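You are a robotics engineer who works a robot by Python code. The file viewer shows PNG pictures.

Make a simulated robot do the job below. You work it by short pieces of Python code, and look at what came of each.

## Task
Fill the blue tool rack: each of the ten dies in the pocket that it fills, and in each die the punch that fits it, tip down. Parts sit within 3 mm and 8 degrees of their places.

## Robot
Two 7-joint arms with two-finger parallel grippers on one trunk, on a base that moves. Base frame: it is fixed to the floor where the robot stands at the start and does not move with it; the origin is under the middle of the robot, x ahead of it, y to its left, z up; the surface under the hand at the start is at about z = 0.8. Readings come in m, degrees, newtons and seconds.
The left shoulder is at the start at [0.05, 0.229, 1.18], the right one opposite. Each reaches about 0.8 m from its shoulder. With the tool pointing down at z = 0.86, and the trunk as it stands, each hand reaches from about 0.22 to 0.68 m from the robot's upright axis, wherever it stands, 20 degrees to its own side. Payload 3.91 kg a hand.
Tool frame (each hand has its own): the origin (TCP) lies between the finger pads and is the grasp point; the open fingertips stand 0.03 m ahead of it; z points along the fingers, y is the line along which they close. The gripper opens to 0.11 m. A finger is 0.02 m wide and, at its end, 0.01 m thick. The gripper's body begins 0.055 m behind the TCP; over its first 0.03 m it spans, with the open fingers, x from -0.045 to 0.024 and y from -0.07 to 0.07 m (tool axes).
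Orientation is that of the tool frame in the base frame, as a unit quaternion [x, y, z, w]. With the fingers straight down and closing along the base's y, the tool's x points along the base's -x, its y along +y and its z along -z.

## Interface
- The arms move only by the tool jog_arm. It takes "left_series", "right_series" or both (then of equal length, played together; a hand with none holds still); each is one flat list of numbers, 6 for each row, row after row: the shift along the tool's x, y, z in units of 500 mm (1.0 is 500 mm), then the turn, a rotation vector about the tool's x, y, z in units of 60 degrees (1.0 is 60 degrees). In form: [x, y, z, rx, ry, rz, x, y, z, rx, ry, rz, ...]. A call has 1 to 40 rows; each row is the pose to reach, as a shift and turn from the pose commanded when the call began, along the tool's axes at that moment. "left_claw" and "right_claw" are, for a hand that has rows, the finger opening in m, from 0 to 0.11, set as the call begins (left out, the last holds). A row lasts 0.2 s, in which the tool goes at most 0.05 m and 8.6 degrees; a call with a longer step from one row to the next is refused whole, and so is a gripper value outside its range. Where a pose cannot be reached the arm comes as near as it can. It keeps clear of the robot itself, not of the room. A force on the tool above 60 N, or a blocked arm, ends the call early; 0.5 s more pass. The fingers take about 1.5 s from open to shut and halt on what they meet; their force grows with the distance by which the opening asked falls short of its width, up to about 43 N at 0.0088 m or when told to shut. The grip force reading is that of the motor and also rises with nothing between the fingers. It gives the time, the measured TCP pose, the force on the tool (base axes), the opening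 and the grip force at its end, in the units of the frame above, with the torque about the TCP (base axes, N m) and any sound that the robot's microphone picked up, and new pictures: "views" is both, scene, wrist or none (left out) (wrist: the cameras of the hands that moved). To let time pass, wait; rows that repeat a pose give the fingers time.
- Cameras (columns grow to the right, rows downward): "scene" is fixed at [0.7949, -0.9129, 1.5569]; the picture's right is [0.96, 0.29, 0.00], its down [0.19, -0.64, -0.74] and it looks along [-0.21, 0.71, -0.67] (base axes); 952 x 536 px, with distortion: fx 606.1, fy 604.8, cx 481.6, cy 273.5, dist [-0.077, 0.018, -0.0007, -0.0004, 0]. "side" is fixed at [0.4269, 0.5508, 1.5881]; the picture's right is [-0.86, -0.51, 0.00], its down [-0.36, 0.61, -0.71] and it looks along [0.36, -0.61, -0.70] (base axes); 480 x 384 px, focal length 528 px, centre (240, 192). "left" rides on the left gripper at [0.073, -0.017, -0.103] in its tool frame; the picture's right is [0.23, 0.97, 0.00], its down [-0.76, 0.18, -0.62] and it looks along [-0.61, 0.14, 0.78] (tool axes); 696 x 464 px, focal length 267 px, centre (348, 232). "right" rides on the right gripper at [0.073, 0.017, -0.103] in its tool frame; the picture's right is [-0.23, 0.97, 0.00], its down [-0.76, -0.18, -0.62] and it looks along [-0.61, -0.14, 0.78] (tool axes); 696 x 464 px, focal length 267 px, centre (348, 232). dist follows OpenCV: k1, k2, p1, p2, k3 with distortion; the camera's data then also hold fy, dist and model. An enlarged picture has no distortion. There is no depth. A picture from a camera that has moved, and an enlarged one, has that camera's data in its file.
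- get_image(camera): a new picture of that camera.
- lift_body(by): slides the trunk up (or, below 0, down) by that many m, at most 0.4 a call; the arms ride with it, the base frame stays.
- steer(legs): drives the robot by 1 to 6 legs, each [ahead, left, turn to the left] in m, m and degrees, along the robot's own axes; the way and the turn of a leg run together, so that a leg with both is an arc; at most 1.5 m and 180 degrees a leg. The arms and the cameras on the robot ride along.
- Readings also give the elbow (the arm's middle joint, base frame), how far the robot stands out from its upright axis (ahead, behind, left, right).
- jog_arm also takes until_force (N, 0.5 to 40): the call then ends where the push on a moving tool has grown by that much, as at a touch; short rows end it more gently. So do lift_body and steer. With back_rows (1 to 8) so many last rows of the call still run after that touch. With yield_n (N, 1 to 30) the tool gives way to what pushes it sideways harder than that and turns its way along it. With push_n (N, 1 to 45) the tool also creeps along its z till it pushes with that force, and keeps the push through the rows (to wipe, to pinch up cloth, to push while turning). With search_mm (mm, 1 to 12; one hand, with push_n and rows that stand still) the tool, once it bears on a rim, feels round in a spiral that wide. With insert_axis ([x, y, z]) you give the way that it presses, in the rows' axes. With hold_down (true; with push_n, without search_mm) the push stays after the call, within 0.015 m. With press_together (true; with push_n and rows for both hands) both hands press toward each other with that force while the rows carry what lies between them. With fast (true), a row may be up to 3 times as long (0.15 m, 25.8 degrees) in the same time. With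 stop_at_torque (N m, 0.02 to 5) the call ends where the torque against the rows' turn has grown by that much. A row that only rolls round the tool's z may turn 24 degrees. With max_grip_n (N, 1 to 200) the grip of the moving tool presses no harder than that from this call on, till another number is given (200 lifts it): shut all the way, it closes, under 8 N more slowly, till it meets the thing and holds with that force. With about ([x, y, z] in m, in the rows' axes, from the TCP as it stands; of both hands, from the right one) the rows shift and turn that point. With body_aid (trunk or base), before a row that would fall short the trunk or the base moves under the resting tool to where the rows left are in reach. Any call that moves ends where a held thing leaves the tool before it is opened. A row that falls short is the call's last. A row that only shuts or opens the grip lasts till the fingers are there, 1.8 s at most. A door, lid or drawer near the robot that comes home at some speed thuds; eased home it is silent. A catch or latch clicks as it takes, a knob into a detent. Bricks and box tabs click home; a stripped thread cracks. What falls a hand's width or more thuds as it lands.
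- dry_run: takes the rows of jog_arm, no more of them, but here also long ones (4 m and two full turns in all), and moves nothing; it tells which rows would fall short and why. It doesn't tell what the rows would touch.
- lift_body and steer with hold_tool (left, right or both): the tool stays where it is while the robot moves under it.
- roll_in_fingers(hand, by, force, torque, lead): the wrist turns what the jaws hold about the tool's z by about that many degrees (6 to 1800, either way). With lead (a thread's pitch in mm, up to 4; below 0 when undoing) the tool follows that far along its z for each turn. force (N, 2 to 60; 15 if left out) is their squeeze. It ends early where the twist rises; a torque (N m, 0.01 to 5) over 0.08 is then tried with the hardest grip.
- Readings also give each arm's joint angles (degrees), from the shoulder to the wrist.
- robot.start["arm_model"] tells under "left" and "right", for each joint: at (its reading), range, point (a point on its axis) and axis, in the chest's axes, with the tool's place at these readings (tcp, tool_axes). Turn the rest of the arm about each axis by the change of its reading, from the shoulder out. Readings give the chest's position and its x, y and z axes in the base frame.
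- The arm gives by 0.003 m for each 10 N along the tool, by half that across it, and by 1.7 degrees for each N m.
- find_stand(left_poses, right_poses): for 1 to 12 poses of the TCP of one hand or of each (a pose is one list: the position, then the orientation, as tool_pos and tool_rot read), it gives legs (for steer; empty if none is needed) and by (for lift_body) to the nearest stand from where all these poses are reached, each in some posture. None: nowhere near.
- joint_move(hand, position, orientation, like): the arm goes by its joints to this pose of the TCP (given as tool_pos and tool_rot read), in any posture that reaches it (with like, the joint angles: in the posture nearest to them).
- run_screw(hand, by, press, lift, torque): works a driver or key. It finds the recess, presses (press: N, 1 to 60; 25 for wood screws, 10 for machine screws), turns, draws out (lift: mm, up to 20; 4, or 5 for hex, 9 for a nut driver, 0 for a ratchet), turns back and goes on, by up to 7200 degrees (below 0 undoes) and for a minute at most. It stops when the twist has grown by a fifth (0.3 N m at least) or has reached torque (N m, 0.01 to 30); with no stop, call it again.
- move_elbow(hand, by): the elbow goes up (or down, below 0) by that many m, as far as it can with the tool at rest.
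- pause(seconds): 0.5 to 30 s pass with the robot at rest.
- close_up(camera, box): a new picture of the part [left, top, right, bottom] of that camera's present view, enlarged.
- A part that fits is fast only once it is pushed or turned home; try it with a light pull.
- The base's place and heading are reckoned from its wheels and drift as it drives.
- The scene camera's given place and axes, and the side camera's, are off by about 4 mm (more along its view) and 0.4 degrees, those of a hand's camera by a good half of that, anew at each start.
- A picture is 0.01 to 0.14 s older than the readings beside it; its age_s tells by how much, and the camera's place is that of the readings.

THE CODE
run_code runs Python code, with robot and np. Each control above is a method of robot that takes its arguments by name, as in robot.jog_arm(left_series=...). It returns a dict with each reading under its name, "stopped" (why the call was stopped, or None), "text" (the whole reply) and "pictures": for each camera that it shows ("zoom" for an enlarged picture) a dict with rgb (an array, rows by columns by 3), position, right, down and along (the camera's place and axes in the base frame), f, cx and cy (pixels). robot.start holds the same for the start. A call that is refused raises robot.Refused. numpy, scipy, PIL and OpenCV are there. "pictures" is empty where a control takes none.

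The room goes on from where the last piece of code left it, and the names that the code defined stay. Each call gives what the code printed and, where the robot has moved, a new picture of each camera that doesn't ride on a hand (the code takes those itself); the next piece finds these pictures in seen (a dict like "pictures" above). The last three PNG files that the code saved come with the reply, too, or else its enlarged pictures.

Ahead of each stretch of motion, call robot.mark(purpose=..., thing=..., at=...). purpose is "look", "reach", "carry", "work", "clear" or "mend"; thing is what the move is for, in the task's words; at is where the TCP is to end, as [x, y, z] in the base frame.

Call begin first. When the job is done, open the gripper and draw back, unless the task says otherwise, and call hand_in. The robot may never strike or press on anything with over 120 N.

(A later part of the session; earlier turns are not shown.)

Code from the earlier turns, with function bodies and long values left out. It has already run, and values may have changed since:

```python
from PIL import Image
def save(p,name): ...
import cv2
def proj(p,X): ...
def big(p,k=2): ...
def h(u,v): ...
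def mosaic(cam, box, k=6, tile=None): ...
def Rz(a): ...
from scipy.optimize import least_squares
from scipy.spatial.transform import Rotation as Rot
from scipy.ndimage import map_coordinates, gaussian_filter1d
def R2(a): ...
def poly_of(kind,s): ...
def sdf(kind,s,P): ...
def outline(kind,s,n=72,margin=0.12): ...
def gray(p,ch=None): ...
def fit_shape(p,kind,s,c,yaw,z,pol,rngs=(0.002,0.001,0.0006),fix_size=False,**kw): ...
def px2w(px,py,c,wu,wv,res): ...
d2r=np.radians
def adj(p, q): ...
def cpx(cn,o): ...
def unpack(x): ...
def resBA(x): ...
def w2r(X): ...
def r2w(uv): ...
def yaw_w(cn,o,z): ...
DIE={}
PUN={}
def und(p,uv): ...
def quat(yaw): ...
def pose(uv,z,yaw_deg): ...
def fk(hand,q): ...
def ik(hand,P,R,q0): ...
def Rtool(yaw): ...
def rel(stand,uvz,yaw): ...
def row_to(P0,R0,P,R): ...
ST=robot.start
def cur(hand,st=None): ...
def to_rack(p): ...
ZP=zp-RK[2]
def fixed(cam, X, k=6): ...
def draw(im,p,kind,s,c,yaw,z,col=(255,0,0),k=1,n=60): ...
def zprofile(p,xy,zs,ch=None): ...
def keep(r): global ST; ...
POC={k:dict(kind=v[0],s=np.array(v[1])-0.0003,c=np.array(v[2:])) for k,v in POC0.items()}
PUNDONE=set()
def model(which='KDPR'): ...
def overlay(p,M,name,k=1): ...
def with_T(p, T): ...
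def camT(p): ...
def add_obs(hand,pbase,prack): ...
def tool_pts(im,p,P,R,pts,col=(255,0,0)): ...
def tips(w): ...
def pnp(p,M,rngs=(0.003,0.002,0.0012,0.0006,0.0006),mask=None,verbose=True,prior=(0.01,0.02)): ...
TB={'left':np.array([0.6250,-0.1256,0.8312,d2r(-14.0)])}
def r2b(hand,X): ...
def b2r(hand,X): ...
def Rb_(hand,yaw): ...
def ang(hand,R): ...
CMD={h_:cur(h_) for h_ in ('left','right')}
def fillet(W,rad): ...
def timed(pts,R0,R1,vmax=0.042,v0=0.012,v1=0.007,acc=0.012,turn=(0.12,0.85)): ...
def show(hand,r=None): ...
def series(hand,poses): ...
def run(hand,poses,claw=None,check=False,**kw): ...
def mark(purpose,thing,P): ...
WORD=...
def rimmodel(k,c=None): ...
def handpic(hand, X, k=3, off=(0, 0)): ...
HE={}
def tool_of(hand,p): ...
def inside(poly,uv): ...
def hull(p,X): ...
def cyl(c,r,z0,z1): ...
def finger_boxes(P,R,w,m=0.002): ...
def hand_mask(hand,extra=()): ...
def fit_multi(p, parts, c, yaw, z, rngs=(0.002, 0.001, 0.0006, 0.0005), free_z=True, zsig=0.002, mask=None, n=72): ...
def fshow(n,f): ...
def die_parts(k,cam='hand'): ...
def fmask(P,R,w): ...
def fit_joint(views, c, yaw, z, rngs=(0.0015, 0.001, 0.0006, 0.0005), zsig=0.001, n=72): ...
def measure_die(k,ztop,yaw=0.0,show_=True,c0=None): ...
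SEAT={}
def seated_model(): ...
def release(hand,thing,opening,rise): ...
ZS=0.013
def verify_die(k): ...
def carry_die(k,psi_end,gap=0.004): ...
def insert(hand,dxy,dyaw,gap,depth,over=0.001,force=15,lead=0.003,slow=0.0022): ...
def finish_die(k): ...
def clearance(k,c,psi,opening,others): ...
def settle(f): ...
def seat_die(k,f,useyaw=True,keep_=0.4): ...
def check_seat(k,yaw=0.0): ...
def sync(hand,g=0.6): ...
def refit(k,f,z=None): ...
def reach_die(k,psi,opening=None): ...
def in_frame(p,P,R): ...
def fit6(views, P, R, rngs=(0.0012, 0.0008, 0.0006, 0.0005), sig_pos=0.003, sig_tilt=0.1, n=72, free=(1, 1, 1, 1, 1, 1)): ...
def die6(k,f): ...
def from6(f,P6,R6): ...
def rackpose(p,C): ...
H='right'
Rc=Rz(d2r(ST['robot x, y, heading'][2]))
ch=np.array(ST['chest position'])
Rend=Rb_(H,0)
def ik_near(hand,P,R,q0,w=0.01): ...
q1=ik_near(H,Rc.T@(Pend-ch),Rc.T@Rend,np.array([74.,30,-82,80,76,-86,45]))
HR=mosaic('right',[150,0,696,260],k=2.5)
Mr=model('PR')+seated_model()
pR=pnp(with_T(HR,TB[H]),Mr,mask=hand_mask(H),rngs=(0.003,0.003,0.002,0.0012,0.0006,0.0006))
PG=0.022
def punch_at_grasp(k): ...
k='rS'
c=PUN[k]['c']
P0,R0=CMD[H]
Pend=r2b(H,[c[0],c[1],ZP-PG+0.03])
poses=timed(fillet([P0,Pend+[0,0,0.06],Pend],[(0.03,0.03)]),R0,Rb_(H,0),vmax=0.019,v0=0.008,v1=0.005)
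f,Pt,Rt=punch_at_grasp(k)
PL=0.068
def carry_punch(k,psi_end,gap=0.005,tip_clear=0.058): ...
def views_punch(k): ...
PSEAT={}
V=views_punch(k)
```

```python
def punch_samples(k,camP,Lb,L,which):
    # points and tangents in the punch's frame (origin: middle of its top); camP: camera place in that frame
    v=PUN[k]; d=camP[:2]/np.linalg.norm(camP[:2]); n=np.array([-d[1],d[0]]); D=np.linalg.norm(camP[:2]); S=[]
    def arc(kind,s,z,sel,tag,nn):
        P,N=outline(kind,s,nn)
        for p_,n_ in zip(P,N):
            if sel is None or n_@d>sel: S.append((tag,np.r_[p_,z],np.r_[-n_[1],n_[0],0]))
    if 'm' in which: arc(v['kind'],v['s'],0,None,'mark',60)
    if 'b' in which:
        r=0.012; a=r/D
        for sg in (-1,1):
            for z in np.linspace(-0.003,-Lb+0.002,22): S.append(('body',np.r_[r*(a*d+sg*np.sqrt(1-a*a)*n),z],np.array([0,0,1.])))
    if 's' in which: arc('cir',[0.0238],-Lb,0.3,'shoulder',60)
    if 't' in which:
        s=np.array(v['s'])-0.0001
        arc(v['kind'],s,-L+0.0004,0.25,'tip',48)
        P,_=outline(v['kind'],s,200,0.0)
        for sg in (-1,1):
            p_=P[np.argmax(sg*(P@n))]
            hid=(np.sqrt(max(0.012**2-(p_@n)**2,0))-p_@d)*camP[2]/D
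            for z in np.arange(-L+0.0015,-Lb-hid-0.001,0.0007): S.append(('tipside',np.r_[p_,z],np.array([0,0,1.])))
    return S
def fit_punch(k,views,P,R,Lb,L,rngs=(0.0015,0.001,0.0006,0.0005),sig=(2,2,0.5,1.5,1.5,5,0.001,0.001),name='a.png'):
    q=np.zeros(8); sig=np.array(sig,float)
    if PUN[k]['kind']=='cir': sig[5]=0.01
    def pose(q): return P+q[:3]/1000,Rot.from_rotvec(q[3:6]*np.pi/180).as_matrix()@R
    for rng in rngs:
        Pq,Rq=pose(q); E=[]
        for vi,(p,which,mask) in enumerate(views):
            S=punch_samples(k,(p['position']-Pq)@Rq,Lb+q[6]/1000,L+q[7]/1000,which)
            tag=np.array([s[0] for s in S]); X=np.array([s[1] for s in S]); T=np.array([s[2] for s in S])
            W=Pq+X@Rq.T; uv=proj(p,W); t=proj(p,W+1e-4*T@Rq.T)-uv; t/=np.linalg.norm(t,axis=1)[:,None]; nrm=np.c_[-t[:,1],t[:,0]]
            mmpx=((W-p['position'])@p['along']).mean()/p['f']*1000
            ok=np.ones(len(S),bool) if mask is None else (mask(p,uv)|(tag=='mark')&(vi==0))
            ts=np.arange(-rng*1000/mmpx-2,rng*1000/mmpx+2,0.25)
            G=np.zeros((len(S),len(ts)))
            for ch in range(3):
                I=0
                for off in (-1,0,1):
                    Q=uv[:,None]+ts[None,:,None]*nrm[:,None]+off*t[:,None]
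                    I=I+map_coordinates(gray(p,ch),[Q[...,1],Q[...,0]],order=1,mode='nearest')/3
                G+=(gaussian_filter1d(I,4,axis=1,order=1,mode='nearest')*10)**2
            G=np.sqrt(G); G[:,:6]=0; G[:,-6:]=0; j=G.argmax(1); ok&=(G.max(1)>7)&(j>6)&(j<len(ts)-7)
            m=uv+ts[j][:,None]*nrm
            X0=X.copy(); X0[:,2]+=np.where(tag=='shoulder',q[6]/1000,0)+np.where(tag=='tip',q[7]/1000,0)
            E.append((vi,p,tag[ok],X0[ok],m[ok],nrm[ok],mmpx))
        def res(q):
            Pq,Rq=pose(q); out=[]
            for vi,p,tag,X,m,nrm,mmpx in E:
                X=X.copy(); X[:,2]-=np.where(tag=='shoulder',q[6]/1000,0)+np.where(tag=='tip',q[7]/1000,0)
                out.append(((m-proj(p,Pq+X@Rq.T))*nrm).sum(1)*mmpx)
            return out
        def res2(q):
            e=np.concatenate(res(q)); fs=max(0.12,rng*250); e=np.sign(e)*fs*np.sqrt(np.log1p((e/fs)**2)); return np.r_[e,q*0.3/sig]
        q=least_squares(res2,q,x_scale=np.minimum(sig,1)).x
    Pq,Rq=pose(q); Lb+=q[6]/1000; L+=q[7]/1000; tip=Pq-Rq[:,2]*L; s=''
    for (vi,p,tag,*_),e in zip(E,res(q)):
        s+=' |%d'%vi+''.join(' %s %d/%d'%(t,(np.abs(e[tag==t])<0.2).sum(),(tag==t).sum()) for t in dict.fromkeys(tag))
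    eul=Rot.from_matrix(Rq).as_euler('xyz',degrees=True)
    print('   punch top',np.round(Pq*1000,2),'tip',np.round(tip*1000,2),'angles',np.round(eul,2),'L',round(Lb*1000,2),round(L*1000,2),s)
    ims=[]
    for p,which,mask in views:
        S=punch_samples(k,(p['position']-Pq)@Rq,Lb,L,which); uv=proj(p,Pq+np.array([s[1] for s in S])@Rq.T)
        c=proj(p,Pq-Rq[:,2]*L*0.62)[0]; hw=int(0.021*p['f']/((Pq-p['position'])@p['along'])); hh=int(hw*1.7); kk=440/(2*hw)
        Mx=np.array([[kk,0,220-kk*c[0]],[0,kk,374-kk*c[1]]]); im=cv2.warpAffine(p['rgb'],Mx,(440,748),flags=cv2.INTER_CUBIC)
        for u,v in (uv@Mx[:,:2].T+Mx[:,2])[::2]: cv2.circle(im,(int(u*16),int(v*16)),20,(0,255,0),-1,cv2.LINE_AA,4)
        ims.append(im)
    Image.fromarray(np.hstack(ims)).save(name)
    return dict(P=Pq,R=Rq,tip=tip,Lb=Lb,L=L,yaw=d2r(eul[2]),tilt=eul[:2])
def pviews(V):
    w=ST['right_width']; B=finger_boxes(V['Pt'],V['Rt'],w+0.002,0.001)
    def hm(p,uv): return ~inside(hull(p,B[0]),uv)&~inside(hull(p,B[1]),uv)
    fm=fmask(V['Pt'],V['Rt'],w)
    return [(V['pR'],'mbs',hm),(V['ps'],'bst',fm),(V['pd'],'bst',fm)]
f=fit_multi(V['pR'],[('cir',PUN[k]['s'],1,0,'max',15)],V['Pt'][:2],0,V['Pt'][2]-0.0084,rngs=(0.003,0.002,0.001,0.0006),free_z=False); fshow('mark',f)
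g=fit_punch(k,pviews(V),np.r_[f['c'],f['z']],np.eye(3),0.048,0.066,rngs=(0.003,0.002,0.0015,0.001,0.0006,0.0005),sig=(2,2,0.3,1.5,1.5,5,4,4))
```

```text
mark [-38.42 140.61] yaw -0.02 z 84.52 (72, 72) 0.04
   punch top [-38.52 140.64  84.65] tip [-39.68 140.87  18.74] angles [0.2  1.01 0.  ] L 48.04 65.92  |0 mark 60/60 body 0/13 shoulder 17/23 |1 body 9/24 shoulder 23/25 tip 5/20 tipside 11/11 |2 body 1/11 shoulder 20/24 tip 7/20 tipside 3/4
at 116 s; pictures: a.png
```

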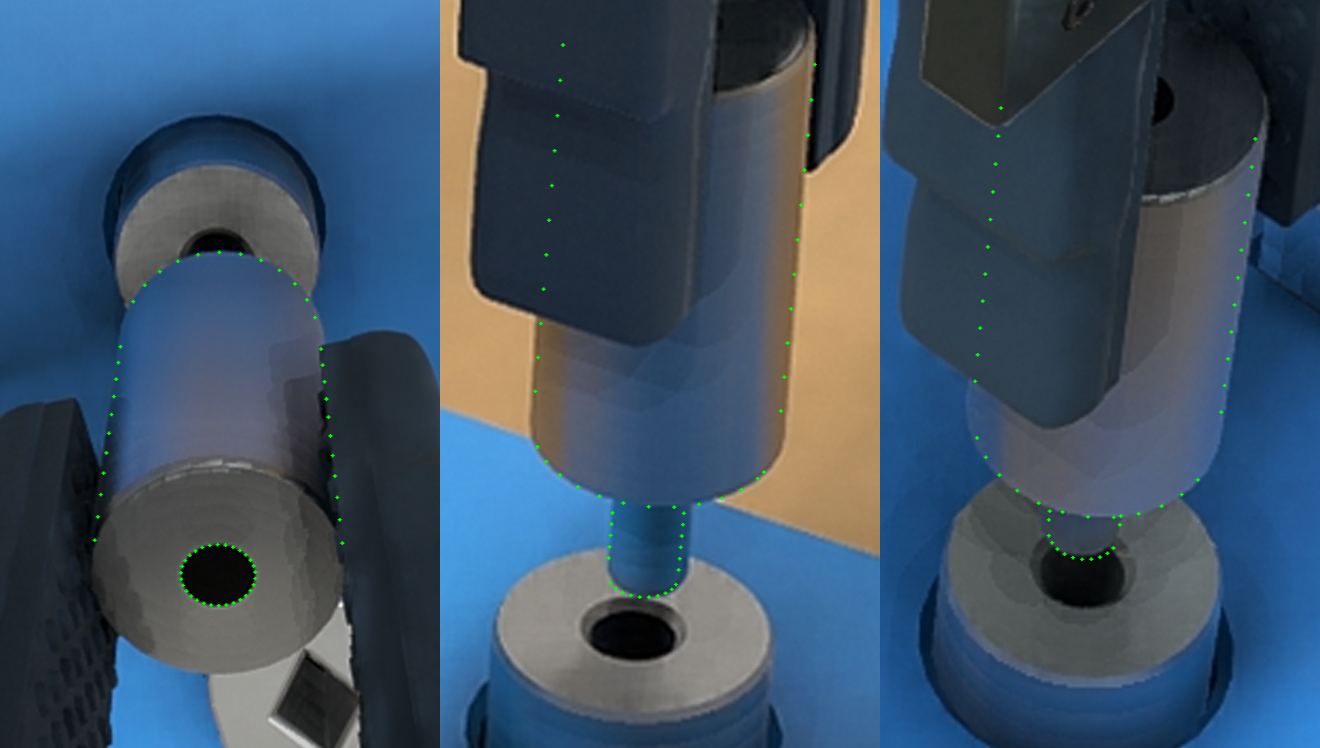

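```python
RB=0.0125
def tip_size(k):
    v=PUN[k]; s=np.array(v['s'])-0.00007
    if v['kind']=='dia':
        a,b=s/2; hgt=a*b/np.hypot(a,b); return s*(hgt+0.0005)/hgt
    return s+0.001
def punch_samples(k,camP,Lb,L,which):
    v=PUN[k]; d=camP[:2]/np.linalg.norm(camP[:2]); n=np.array([-d[1],d[0]]); D=np.linalg.norm(camP[:2]); S=[]
    def arc(kind,s,z,sel,tag,nn):
        P,N=outline(kind,s,nn)
        for p_,n_ in zip(P,N):
            if sel is None or n_@d>sel: S.append((tag,np.r_[p_,z],np.r_[-n_[1],n_[0],0]))
    if 'm' in which: arc(v['kind'],v['s'],0,None,'mark',60)
    if 'b' in which:
        r=RB-0.00003; a=r/D
        for sg in (-1,1):
            for z in np.linspace(-0.003,-Lb+0.002,22): S.append(('body',np.r_[r*(a*d+sg*np.sqrt(1-a*a)*n),z],np.array([0,0,1.])))
    if 's' in which: arc('cir',[2*RB-0.0001],-Lb,0.3,'shoulder',60)
    if 't' in which:
        s=tip_size(k)
        arc(v['kind'],s,-L+0.0005,0.25,'tip',48)
        P,_=outline(v['kind'],s,200,0.0)
        for sg in (-1,1):
            p_=P[np.argmax(sg*(P@n))]
            hid=(np.sqrt(max(RB**2-(p_@n)**2,0))-p_@d)*camP[2]/D
            for z in np.arange(-L+0.0015,-Lb-hid-0.001,0.0007): S.append(('tipside',np.r_[p_,z],np.array([0,0,1.])))
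    return S
g=fit_punch(k,pviews(V),np.r_[f['c'],f['z']],np.eye(3),0.0475,0.0655,rngs=(0.002,0.0015,0.001,0.0006,0.0005),sig=(2,2,1,1.5,1.5,5,4,4))
print(SEAT[k]['c'])
```

```text
punch top [-39.22 140.76  85.67] tip [-39.09 140.79  19.44] angles [ 0.03 -0.11 -0.  ] L 48.4 66.23  |0 mark 60/60 body 11/11 shoulder 23/24 |1 body 26/26 shoulder 24/24 tip 11/16 tipside 22/22 |2 body 22/22 shoulder 24/24 tip 18/19 tipside 4/4
[-0.0399  0.1403]
at 116 s; pictures: a.png
```

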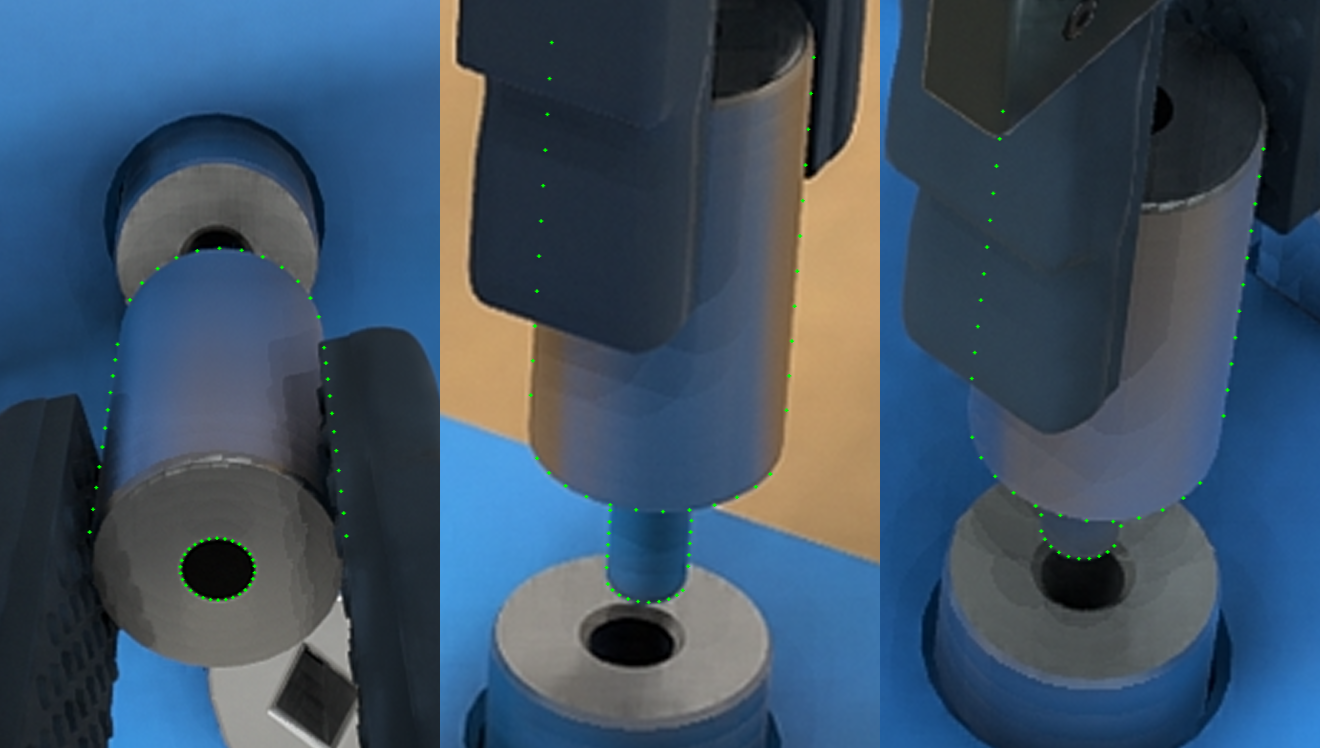

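```python
PL=0.0662; LB=0.0483
def seat_punch(k,g,V,keep_=0.5):
    tgt=0.7*SEAT[k]['c']+0.3*POC[k]['c']
    resid=V['Pt'][:2]-b2r(H,CMD[H][0])[:2]
    aim=g['tip'][:2]+g['R'][:2,2]*0.004
    d=tgt-aim+resid*(1-keep_); assert np.linalg.norm(d)<0.004
    sym={'cir':None,'sq':90,'hex':60}.get(PUN[k]['kind'],180)
    dyaw=0 if sym is None else d2r((np.degrees(SEAT[k]['yaw']-g['yaw'])+sym/2)%sym-sym/2); assert abs(dyaw)<d2r(8)
    if abs(dyaw)<d2r(0.25): dyaw=0
    print('   correct',np.round(d*1000,2),round(np.degrees(dyaw),2))
    z0=cur(H)[0][2]; gap=g['tip'][2]-ZS; need=gap+PL-LB
    r=insert(H,d,dyaw,gap,PL-LB,over=0.0008,force=13,lead=0.0025,slow=0.0025)
    down=z0-cur(H)[0][2]; print('   went down',round(down*1000,1),'of',round(need*1000,1))
    return down>need-0.0025
def check_punch(k,Pt=None):
    pc=SEAT[k]['c']; ps=fixed('scene',[pc[0],pc[1],0.04],6); pd=fixed('side',[pc[0],pc[1],0.04],6)
    P,R=cur(H); P=b2r(H,P); R=Rz(-TB[H][3])@R
    V=views_punch(k); V['ps'],V['pd']=ps,pd
    vs=pviews(V); vs=[(vs[0][0],'mb',vs[0][2]),(ps,'bs',vs[1][2]),(pd,'bs',vs[2][2])]
    g=fit_punch(k,vs,np.r_[pc,ZS+LB],Rz(SEAT[k]['yaw']),LB,PL,name='s.png')
    PSEAT[k]=dict(c=g['P'][:2],yaw=g['yaw'],z=g['P'][2]); PUNDONE.add(k)
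    assert abs(g['P'][2]-ZS-LB)<0.001
def finish_punch(k):
    release(H,WORD[k]+' punch',0.037,0.034); check_punch(k); sync(H,0.5)
if seat_punch(k,g,V,keep_=0.45): finish_punch(k)
```

```text
correct [-0.6  -0.45] 0.0
 t 117.9 stop None | tcp [-38.7 139.5  69.9] [-0.14  0.21  0.22] | cmd [-40.5 139.9  68.9] [ 0.  0. -0.] | F [0.4, 1.0, -1.3] T [0.03, 0.03, 0.02] w 0.0239 g 42.8 q [ 70.  -7. -88.  91.  70. -94.  97.] chest z 1.1799
   ["right joints allow a turn about the tool's z of: [90.0, -270.0]"]
   went down 24.0 of 24.3
 t 119.4 stop None | tcp [-38.8 140.1 102.6] [-0.14  0.21  0.22] | cmd [-40.5 139.9 102.9] [ 0.  0. -0.] | F [0.9, 0.2, -1.2] T [-0.01, -0.01, 0.01] w 0.0368 g 0.0 q [ 72.  -8. -85.  93.  73. -98.  98.] chest z 1.1799
   ["right joints allow a turn about the tool's z of: [80.0, -270.0]"]
pnp [-2.9072 -0.0236 -1.144 ] [0.1548 0.006  0.2605] rms 0.116  R 87/91 Sdia 5/12 SrM 40/40 SsqL 29/48 Sslot 47/47 ShexL 30/46 OrM 44/44 OrL 5/6 Oslot 48/48
   tool by camera [-40.3227 138.611  102.1086] [0.085  0.1738 0.4955]
   punch top [-39.38 139.44  60.59] tip [-40.37 140.69  -5.59] angles [1.08 0.86 0.01] L 48.3 66.2  |0 mark 60/60 body 23/41 |1 body 39/40 shoulder 12/23 |2 body 32/32 shoulder 13/19
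   sync [-0.16 -1.25 -0.75]
at 119 s; pictures: scene, side, s.png
```

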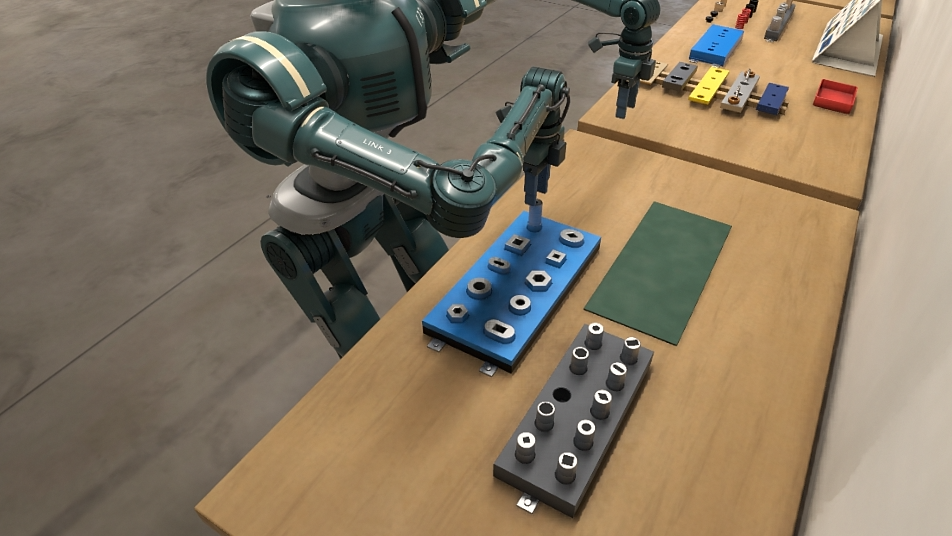

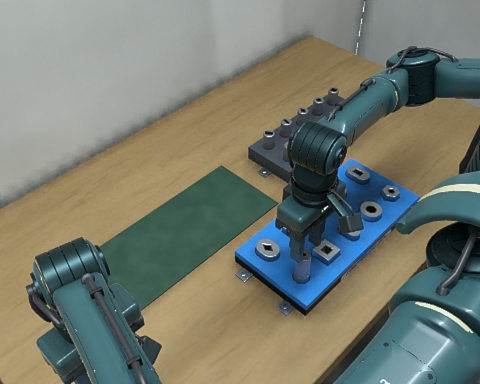

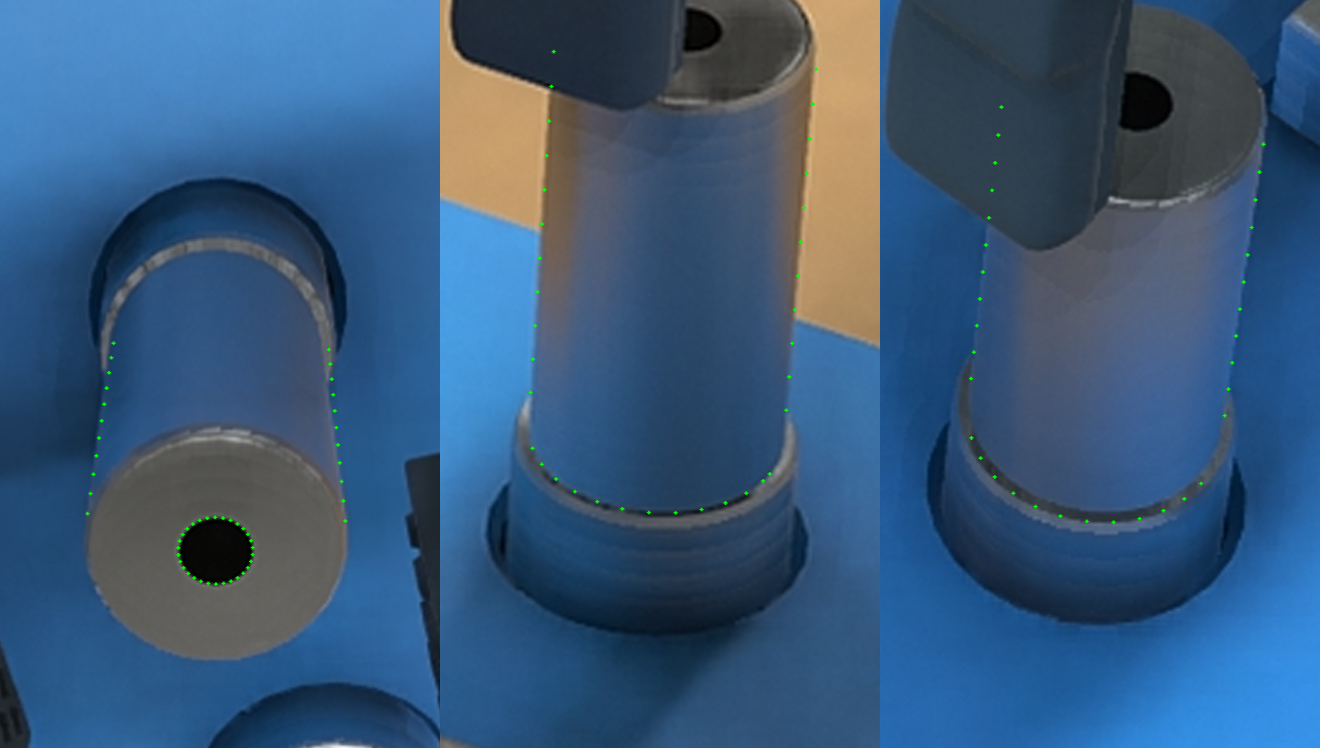

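```python
PSEAT.clear(); V=views_punch(k); vs=pviews(V)
g=fit_punch(k,[(V['ps'],'mb',lambda p,uv:vs[1][2](p,uv)),(V['pd'],'mb',vs[2][2])],np.r_[SEAT[k]['c'],ZS+LB],np.eye(3),LB,PL,name='s.png')
f=fit_multi(V['pR'],[('cir',PUN[k]['s'],1,0,'max',15)],g['P'][:2],0,g['P'][2],rngs=(0.003,0.002,0.001,0.0006),free_z=False); fshow('mark',f)
overlay(V['pR'],V['M'],'a.png',1.0)
```

```text
pnp [-2.7062  0.1536 -0.8217] [0.1602 0.0707 0.2448] rms 0.119  R 83/91 Sdia 16/16 SrM 42/42 SsqL 29/48 Sslot 47/47 ShexL 29/46 OrM 44/44 OrL 5/6 Oslot 48/48
   tool by camera [-40.2425 138.7778 102.347 ] [0.0908 0.2386 0.4799]
   punch top [-39.58 139.53  60.95] tip [-40.25 140.85  -5.23] angles [1.15 0.58 0.01] L 48.3 66.2  |0 mark 34/35 body 40/40 |1 mark 26/26 body 31/31
   mark [-39.35 139.67] yaw 0.01 z 60.95 (72, 72) 0.056
at 119 s; pictures: s.png, a.png
```

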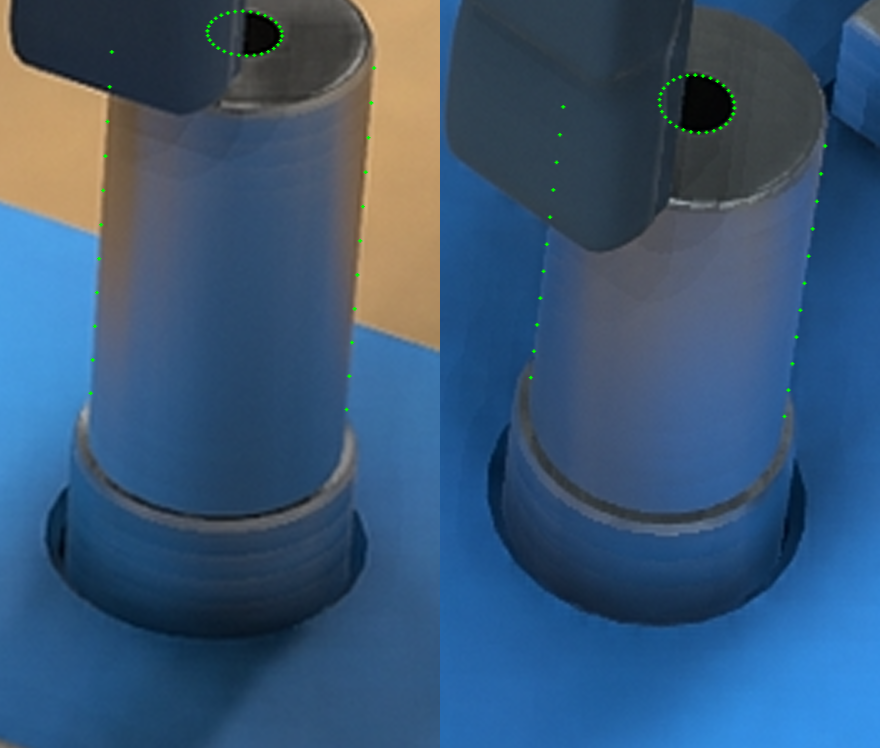

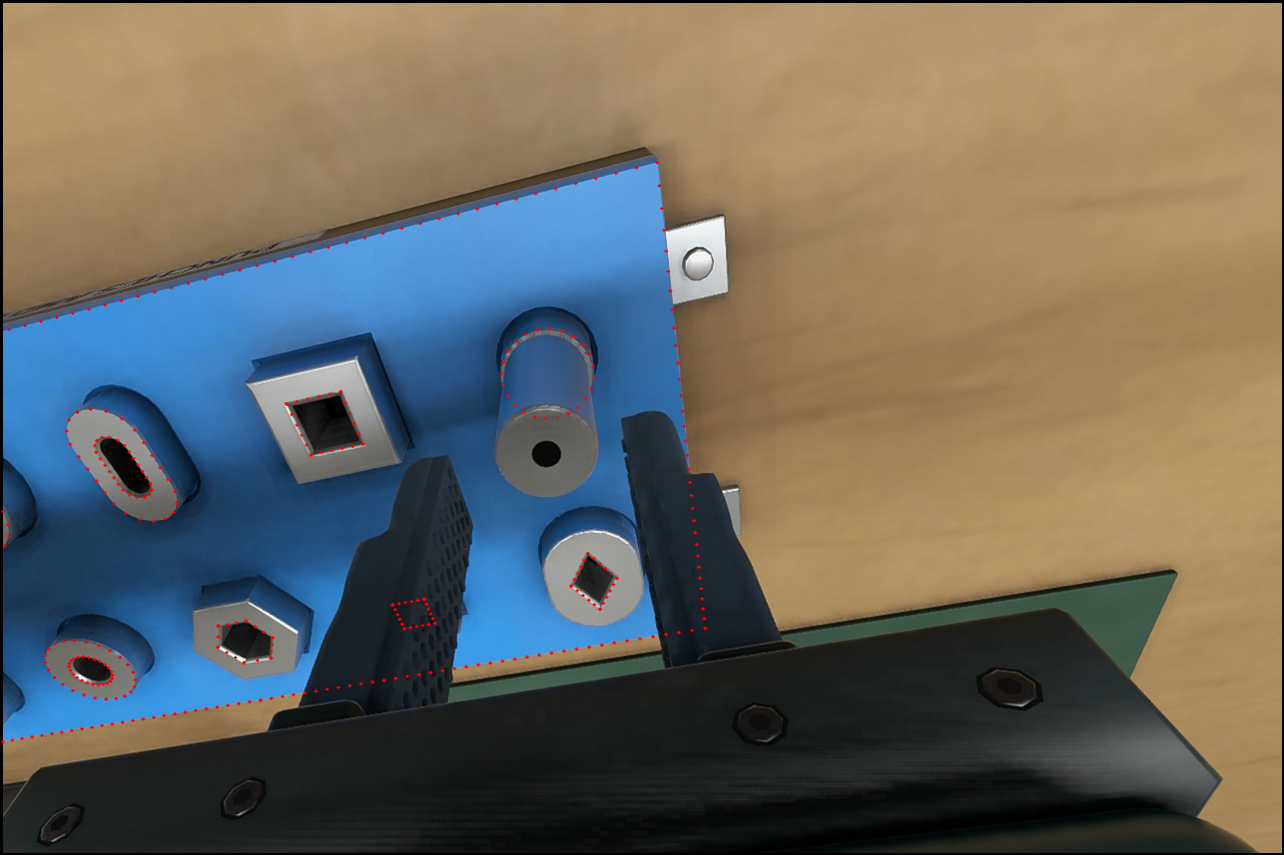

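```python
PSEAT[k]=dict(c=g['P'][:2],yaw=0.0,z=g['P'][2])
HE['right']=(HE['right'][0]-[0,0.0002,0],HE['right'][1])
def verify_punch(k):
    v=PUN[k]; ok=False
    for cam in ('scene','side'):
        p=fixed(cam,np.r_[v['c'],ZP],6)
        try: f=fit_multi(p,[(v['kind'],v['s'],1,0,'max',20)],v['c'],d2r(v['yaw']),ZP,rngs=(0.0015,0.0008),free_z=False)
        except Exception as e: continue
        d=np.linalg.norm(f['c']-v['c']); print('   ',k,cam,'in stand: off',round(d*1000,2),'yaw',round(np.degrees(f['yaw'])-v['yaw'],1),f['n'])
        if d<0.0008 and f['n'][0]>45 and (v['kind']=='cir' or abs(np.degrees(f['yaw'])-v['yaw'])<2): return True
    return False
def reach_punch(k,psi):
    c=PUN[k]['c']; P0,R0=CMD[H]
    Pend=r2b(H,[c[0],c[1],ZP-PG+0.03]); ztop=r2b(H,[0,0,0.112])[2]
    mid=np.r_[P0[:2]*0.8+Pend[:2]*0.2,ztop]
    poses=timed(fillet([P0,mid,np.r_[Pend[:2],ztop],Pend],[(0.04,0.04),(0.06,0.032)]),R0,Rb_(H,psi),v0=0.014,v1=0.005,acc=0.010,turn=(0.05,0.72))
    mark('reach',WORD[k]+' punch',Pend)
    r=run(H,poses,claw=0.037,check=True); assert not r['stopped']
    v=PUN[k]; p=with_T(handpic(H,[c[0],c[1],ZP],3),TB[H])
    f=fit_multi(p,[(v['kind'],v['s'],1,0,'max',15)],c+[-0.001,0],d2r(v['yaw']),ZP,rngs=(0.003,0.003,0.002,0.001,0.0006)); fshow('at grasp',f)
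    im=p['rgb'].copy(); draw(im,p,v['kind'],v['s'],f['c'],f['yaw'],f['z'],n=24); Image.fromarray(im).save('g.png')
    Pt,Rt=tool_of(H,p); off=(np.r_[f['c'],f['z']]-Pt)@Rt; print('   punch in tool frame',np.round(off*1000,2))
    assert np.linalg.norm(off[:2])<0.004 and f['n'][0]>40
def measure_punch(k,yaw0=0.0):
    V=views_punch(k); v=PUN[k]
    f=fit_multi(V['pR'],[(v['kind'],v['s'],1,0,'max',15)],V['Pt'][:2],yaw0,V['Pt'][2]-0.0075,rngs=(0.003,0.002,0.001,0.0006),free_z=False); fshow('mark',f)
    g=fit_punch(k,pviews(V),np.r_[f['c'],f['z']],Rz(f['yaw']),LB,PL,rngs=(0.002,0.0015,0.001,0.0006,0.0005),sig=(2,2,1.5,1.5,1.5,5,0.001,0.001))
    return g,V
def fetch_punch(k,frac=0.5,bias=0):
    th=0 if PUN[k]['kind']=='cir' else PUN[k]['yaw']-np.degrees(SEAT[k]['yaw'])
    assert verify_punch(k)
    reach_punch(k,bias+th*frac); carry_punch(k,bias-th*(1-frac),gap=0.005,tip_clear=0.056)
    return measure_punch(k)
k='dia'; g,V=fetch_punch(k)
```

```text
dia scene in stand: off 0.08 yaw 0.0 (72, 72)
 t 122.9 stop None | tcp [ 242.3 -199.1   45.9] [-0.11 -0.02 -7.09] | cmd [ 240.  -199.9   45.9] [ 0.   0.  -7.3] | F [0.3, -0.7, 1.2] T [0.0, 0.0, 0.0] w 0.0368 g 0.1 q [ 73.  25. -78.  55.  75. -85.  37.] chest z 1.1803
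   ["right joints allow a turn about the tool's z of: [140.0, -210.0]"]
   at grasp [ 241.61 -201.64] yaw -15.17 z 38.93 (72, 72) 0.012
   punch in tool frame [ 0.26 -0.42  9.05]
 t 123.6 stop None | tcp [ 243.3 -198.5   47.1] [-0.13  0.09 -7.09] | cmd [ 240.  -199.9   45.9] [ 0.   0.  -7.3] | F [0.8, 0.2, 0.2] T [0.02, 0.03, -0.01] w 0.0239 g 43.4 q [ 73.  25. -78.  55.  75. -85.  37.] chest z 1.1803
   ["right joints allow a turn about the tool's z of: [140.0, -210.0]"]
 t 127.3 stop None | tcp [ 41.6 140.8  93.5] [-0.11 -0.01  7.35] | cmd [ 39.9 140.   92.2] [0.  0.  7.3] | F [0.3, -0.7, -1.6] T [-0.02, -0.01, -0.01] w 0.0239 g 42.9 q [ 75.  -8. -85.  77.  74. -93.  76.] chest z 1.1801
   ["right joints allow a turn about the tool's z of: [100.0, -250.0]"]
pnp [-0.3079 -0.3163 -2.5246] [0.1458 0.2262 0.2457] rms 0.132  R 53/53 SsqS 37/40 SsqL 36/47 ShexL 32/36 OrS 7/14 TrS 30/30
   tool by camera [ 39.9257 140.5818  92.9226] [0.1037 0.0951 7.6026]
   mark [ 38.38 140.66] yaw -0.35 z 85.42 (72, 72) 0.107
   punch top [ 39.08 140.6   84.3 ] tip [ 39.23 140.3   18.1 ] angles [-0.26 -0.14 -0.95] L 48.3 66.2  |0 mark 60/60 body 10/11 shoulder 23/24 |1 body 26/26 shoulder 19/20 tip 20/22 tipside 31/31 |2 body 22/22 shoulder 23/24 tip 21/24 tipside 14/19
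at 127 s; pictures: scene, side, g.png, a.png
```

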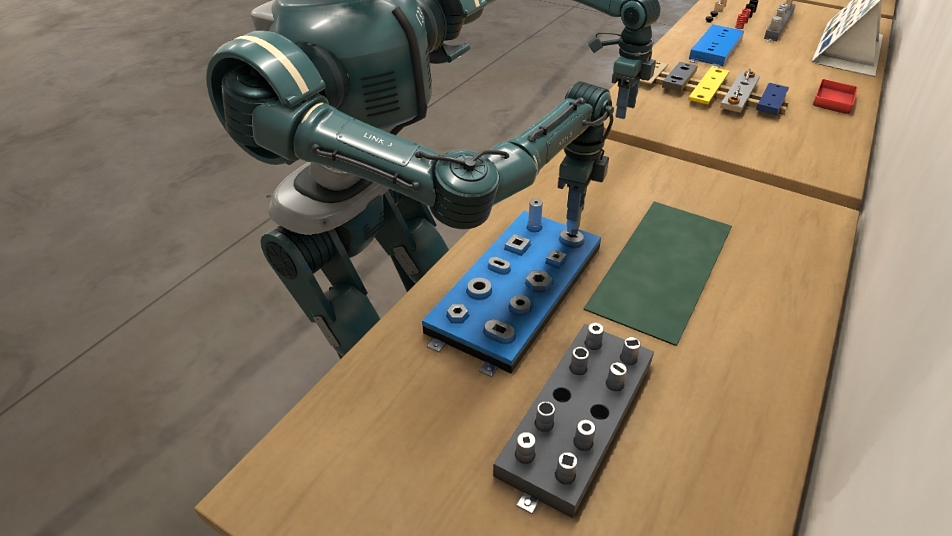

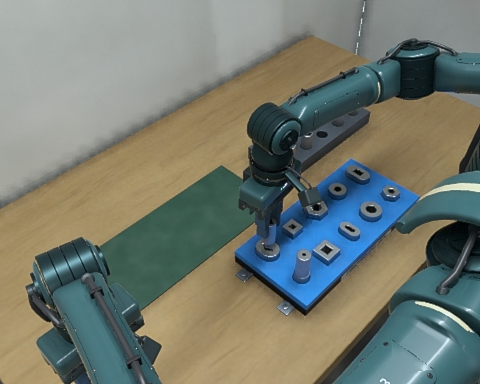

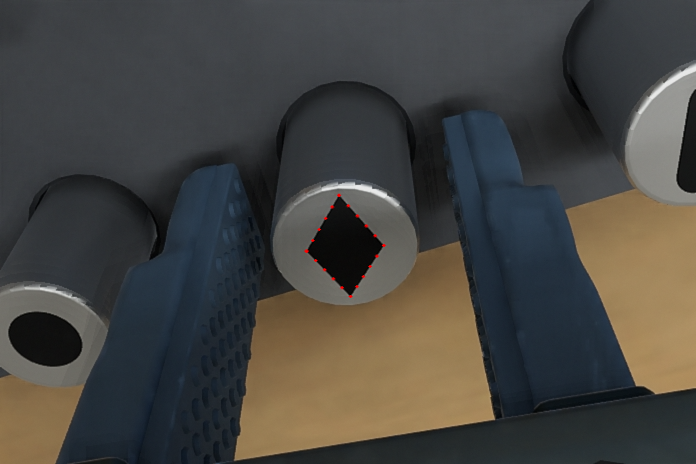

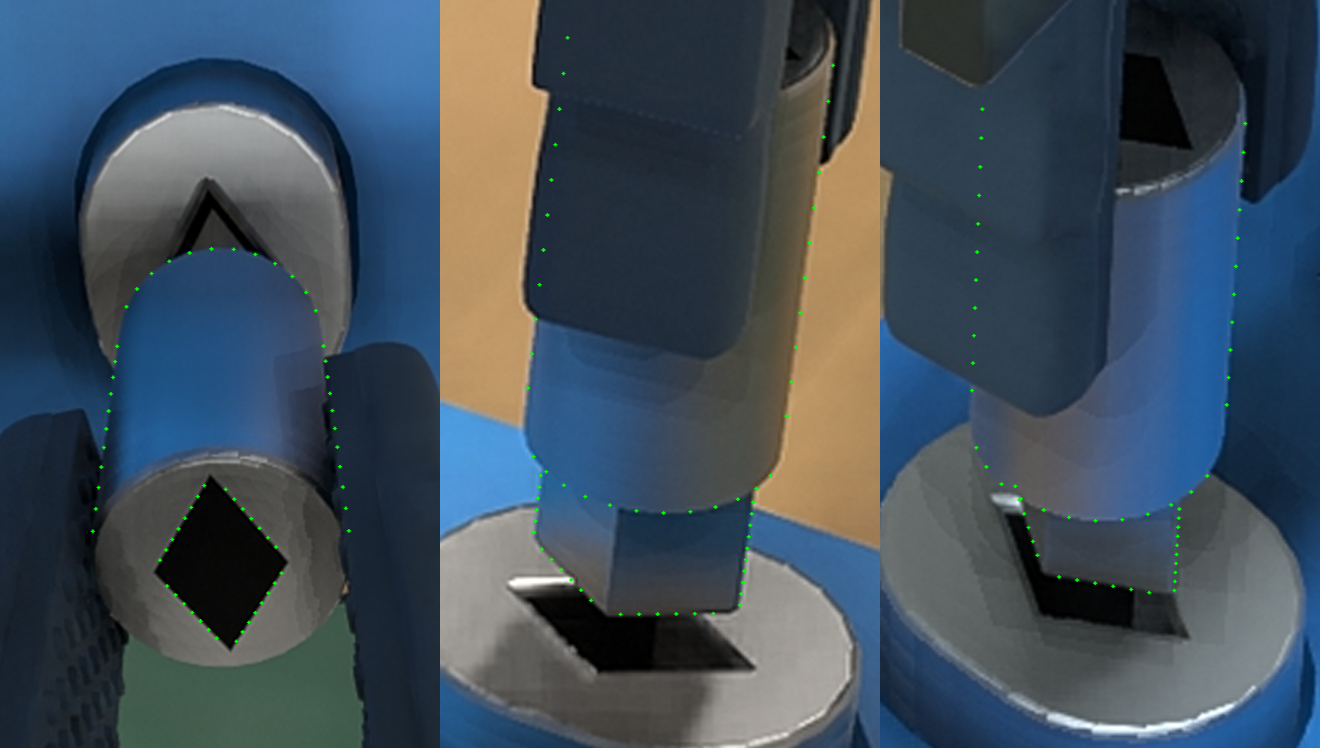

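```python
def check_punch(k,Pt=None):
    pc=SEAT[k]['c']; V=views_punch(k); vs=pviews(V); vs=[(vs[0][0],'mb',vs[0][2]),(V['ps'],'mb',vs[1][2]),(V['pd'],'mb',vs[2][2])]
    g=fit_punch(k,vs,np.r_[pc,0.061],Rz(SEAT[k]['yaw']),LB,PL,name='s.png',rngs=(0.002,0.0015,0.001,0.0006,0.0005))
    PSEAT[k]=dict(c=g['P'][:2],yaw=g['yaw'],z=g['P'][2]); PUNDONE.add(k)
    assert abs(g['P'][2]-0.061)<0.001
assert seat_punch(k,g,V); finish_punch(k)
k='sqL'; g,V=fetch_punch(k)
```

```text
correct [ 0.73 -0.03] 0.45
 t 129.1 stop None | tcp [ 42.3 141.2  69. ] [-0.11 -0.01  7.93] | cmd [ 40.7 139.9  68.4] [0.   0.   7.75] | F [0.4, -0.6, 0.3] T [0.01, 0.02, 0.01] w 0.0239 g 43.1 q [ 73.  -8. -87.  75.  72. -91.  75.] chest z 1.1801
   ["right joints allow a turn about the tool's z of: [100.0, -250.0]"]
   went down 24.5 of 23.0
 t 130.6 stop None | tcp [ 42.3 139.9 103.6] [ 0.01 -0.11  7.93] | cmd [ 40.7 139.9 102.4] [0.   0.   7.75] | F [-0.8, 0.6, -0.4] T [0.01, -0.04, -0.01] w 0.0369 g 0.0 q [ 75.  -8. -84.  77.  74. -95.  76.] chest z 1.1801
   ["right joints allow a turn about the tool's z of: [110.0, -250.0]"]
pnp [-2.1329 -0.1289 -0.2047] [0.2281 0.1816 0.3525] rms 0.123  R 49/51 SsqS 35/41 SsqL 11/39 ShexL 26/35 OrS 11/15 TrS 28/28
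   tool by camera [ 40.7946 139.765  103.3634] [0.1533 0.0667 8.0827]
   punch top [ 40.11 140.3   60.9 ] tip [ 39.82 140.25  -5.3 ] angles [-0.04  0.25  0.06] L 48.3 66.2  |0 mark 60/60 body 42/42 |1 mark 4/4 body 37/40 |2 mark 30/30 body 34/35
   sync [ 0.08 -0.18  0.96]
    sqL scene in stand: off 0.01 yaw 0.1 (72, 72)
 t 134.5 stop None | tcp [ 242.5 -313.3   46.9] [ 0.01 -0.11  6.55] | cmd [ 240.  -316.    45.9] [0.   0.   6.48] | F [-0.3, 0.7, -0.2] T [-0.01, -0.04, 0.01] w 0.0369 g 0.2 q [ 73.  35. -78.  52.  78. -83.  10.] chest z 1.1807
   ["right joints allow a turn about the tool's z of: [160.0, -180.0]"]
   at grasp [ 241.11 -315.51] yaw 12.9 z 38.73 (72, 72) 0.013
   punch in tool frame [ 0.64 -1.87  8.68]
 t 135.2 stop None | tcp [ 242.9 -313.6   45.1] [-0.11 -0.12  6.55] | cmd [ 240.  -316.    45.9] [0.   0.   6.48] | F [0.4, -2.2, 0.7] T [-0.06, 0.02, 0.0] w 0.0239 g 43.3 q [ 73.  35. -78.  52.  78. -83.  10.] chest z 1.1807
   ["right joints allow a turn about the tool's z of: [160.0, -180.0]"]
 t 139.1 stop None | tcp [-39.4  70.9  92.7] [ 0.13 -0.09 -6.39] | cmd [-39.9  69.7  92.2] [ 0.    0.   -6.48] | F [0.3, -0.1, -2.9] T [-0.01, -0.01, 0.0] w 0.0239 g 42.5 q [ 72.   6. -86. 106.  73. -96. 106.] chest z 1.1776
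   ["right joints allow a turn about the tool's z of: [70.0, -280.0]"]
pnp [-0.9307  0.2471 -1.4283] [ 0.1944 -0.0903  0.2919] rms 0.093  R 91/92 SrL 42/42 SrM 30/30 Srect 20/20 Sslot 48/48 OrS 8/27 OrM 24/24 OrL 48/48 Oslot 47/48 TrS 48/48
   tool by camera [-40.5641  69.5699  91.7339] [ 0.2678 -0.0343 -6.0705]
   mark [-41.92  69.92] yaw 0.77 z 84.23 (72, 72) 0.074
   punch top [-42.29  70.24  85.17] tip [-41.47  70.29  18.98] angles [ 0.03 -0.72  1.  ] L 48.3 66.2  |0 mark 30/60 body 3/11 shoulder 10/24 |1 body 14/25 shoulder 20/21 tip 10/22 tipside 21/29 |2 body 6/22 shoulder 20/24 tip 21/22 tipside 22/22
at 139 s; pictures: scene, side, s.png, g.png, a.png
```

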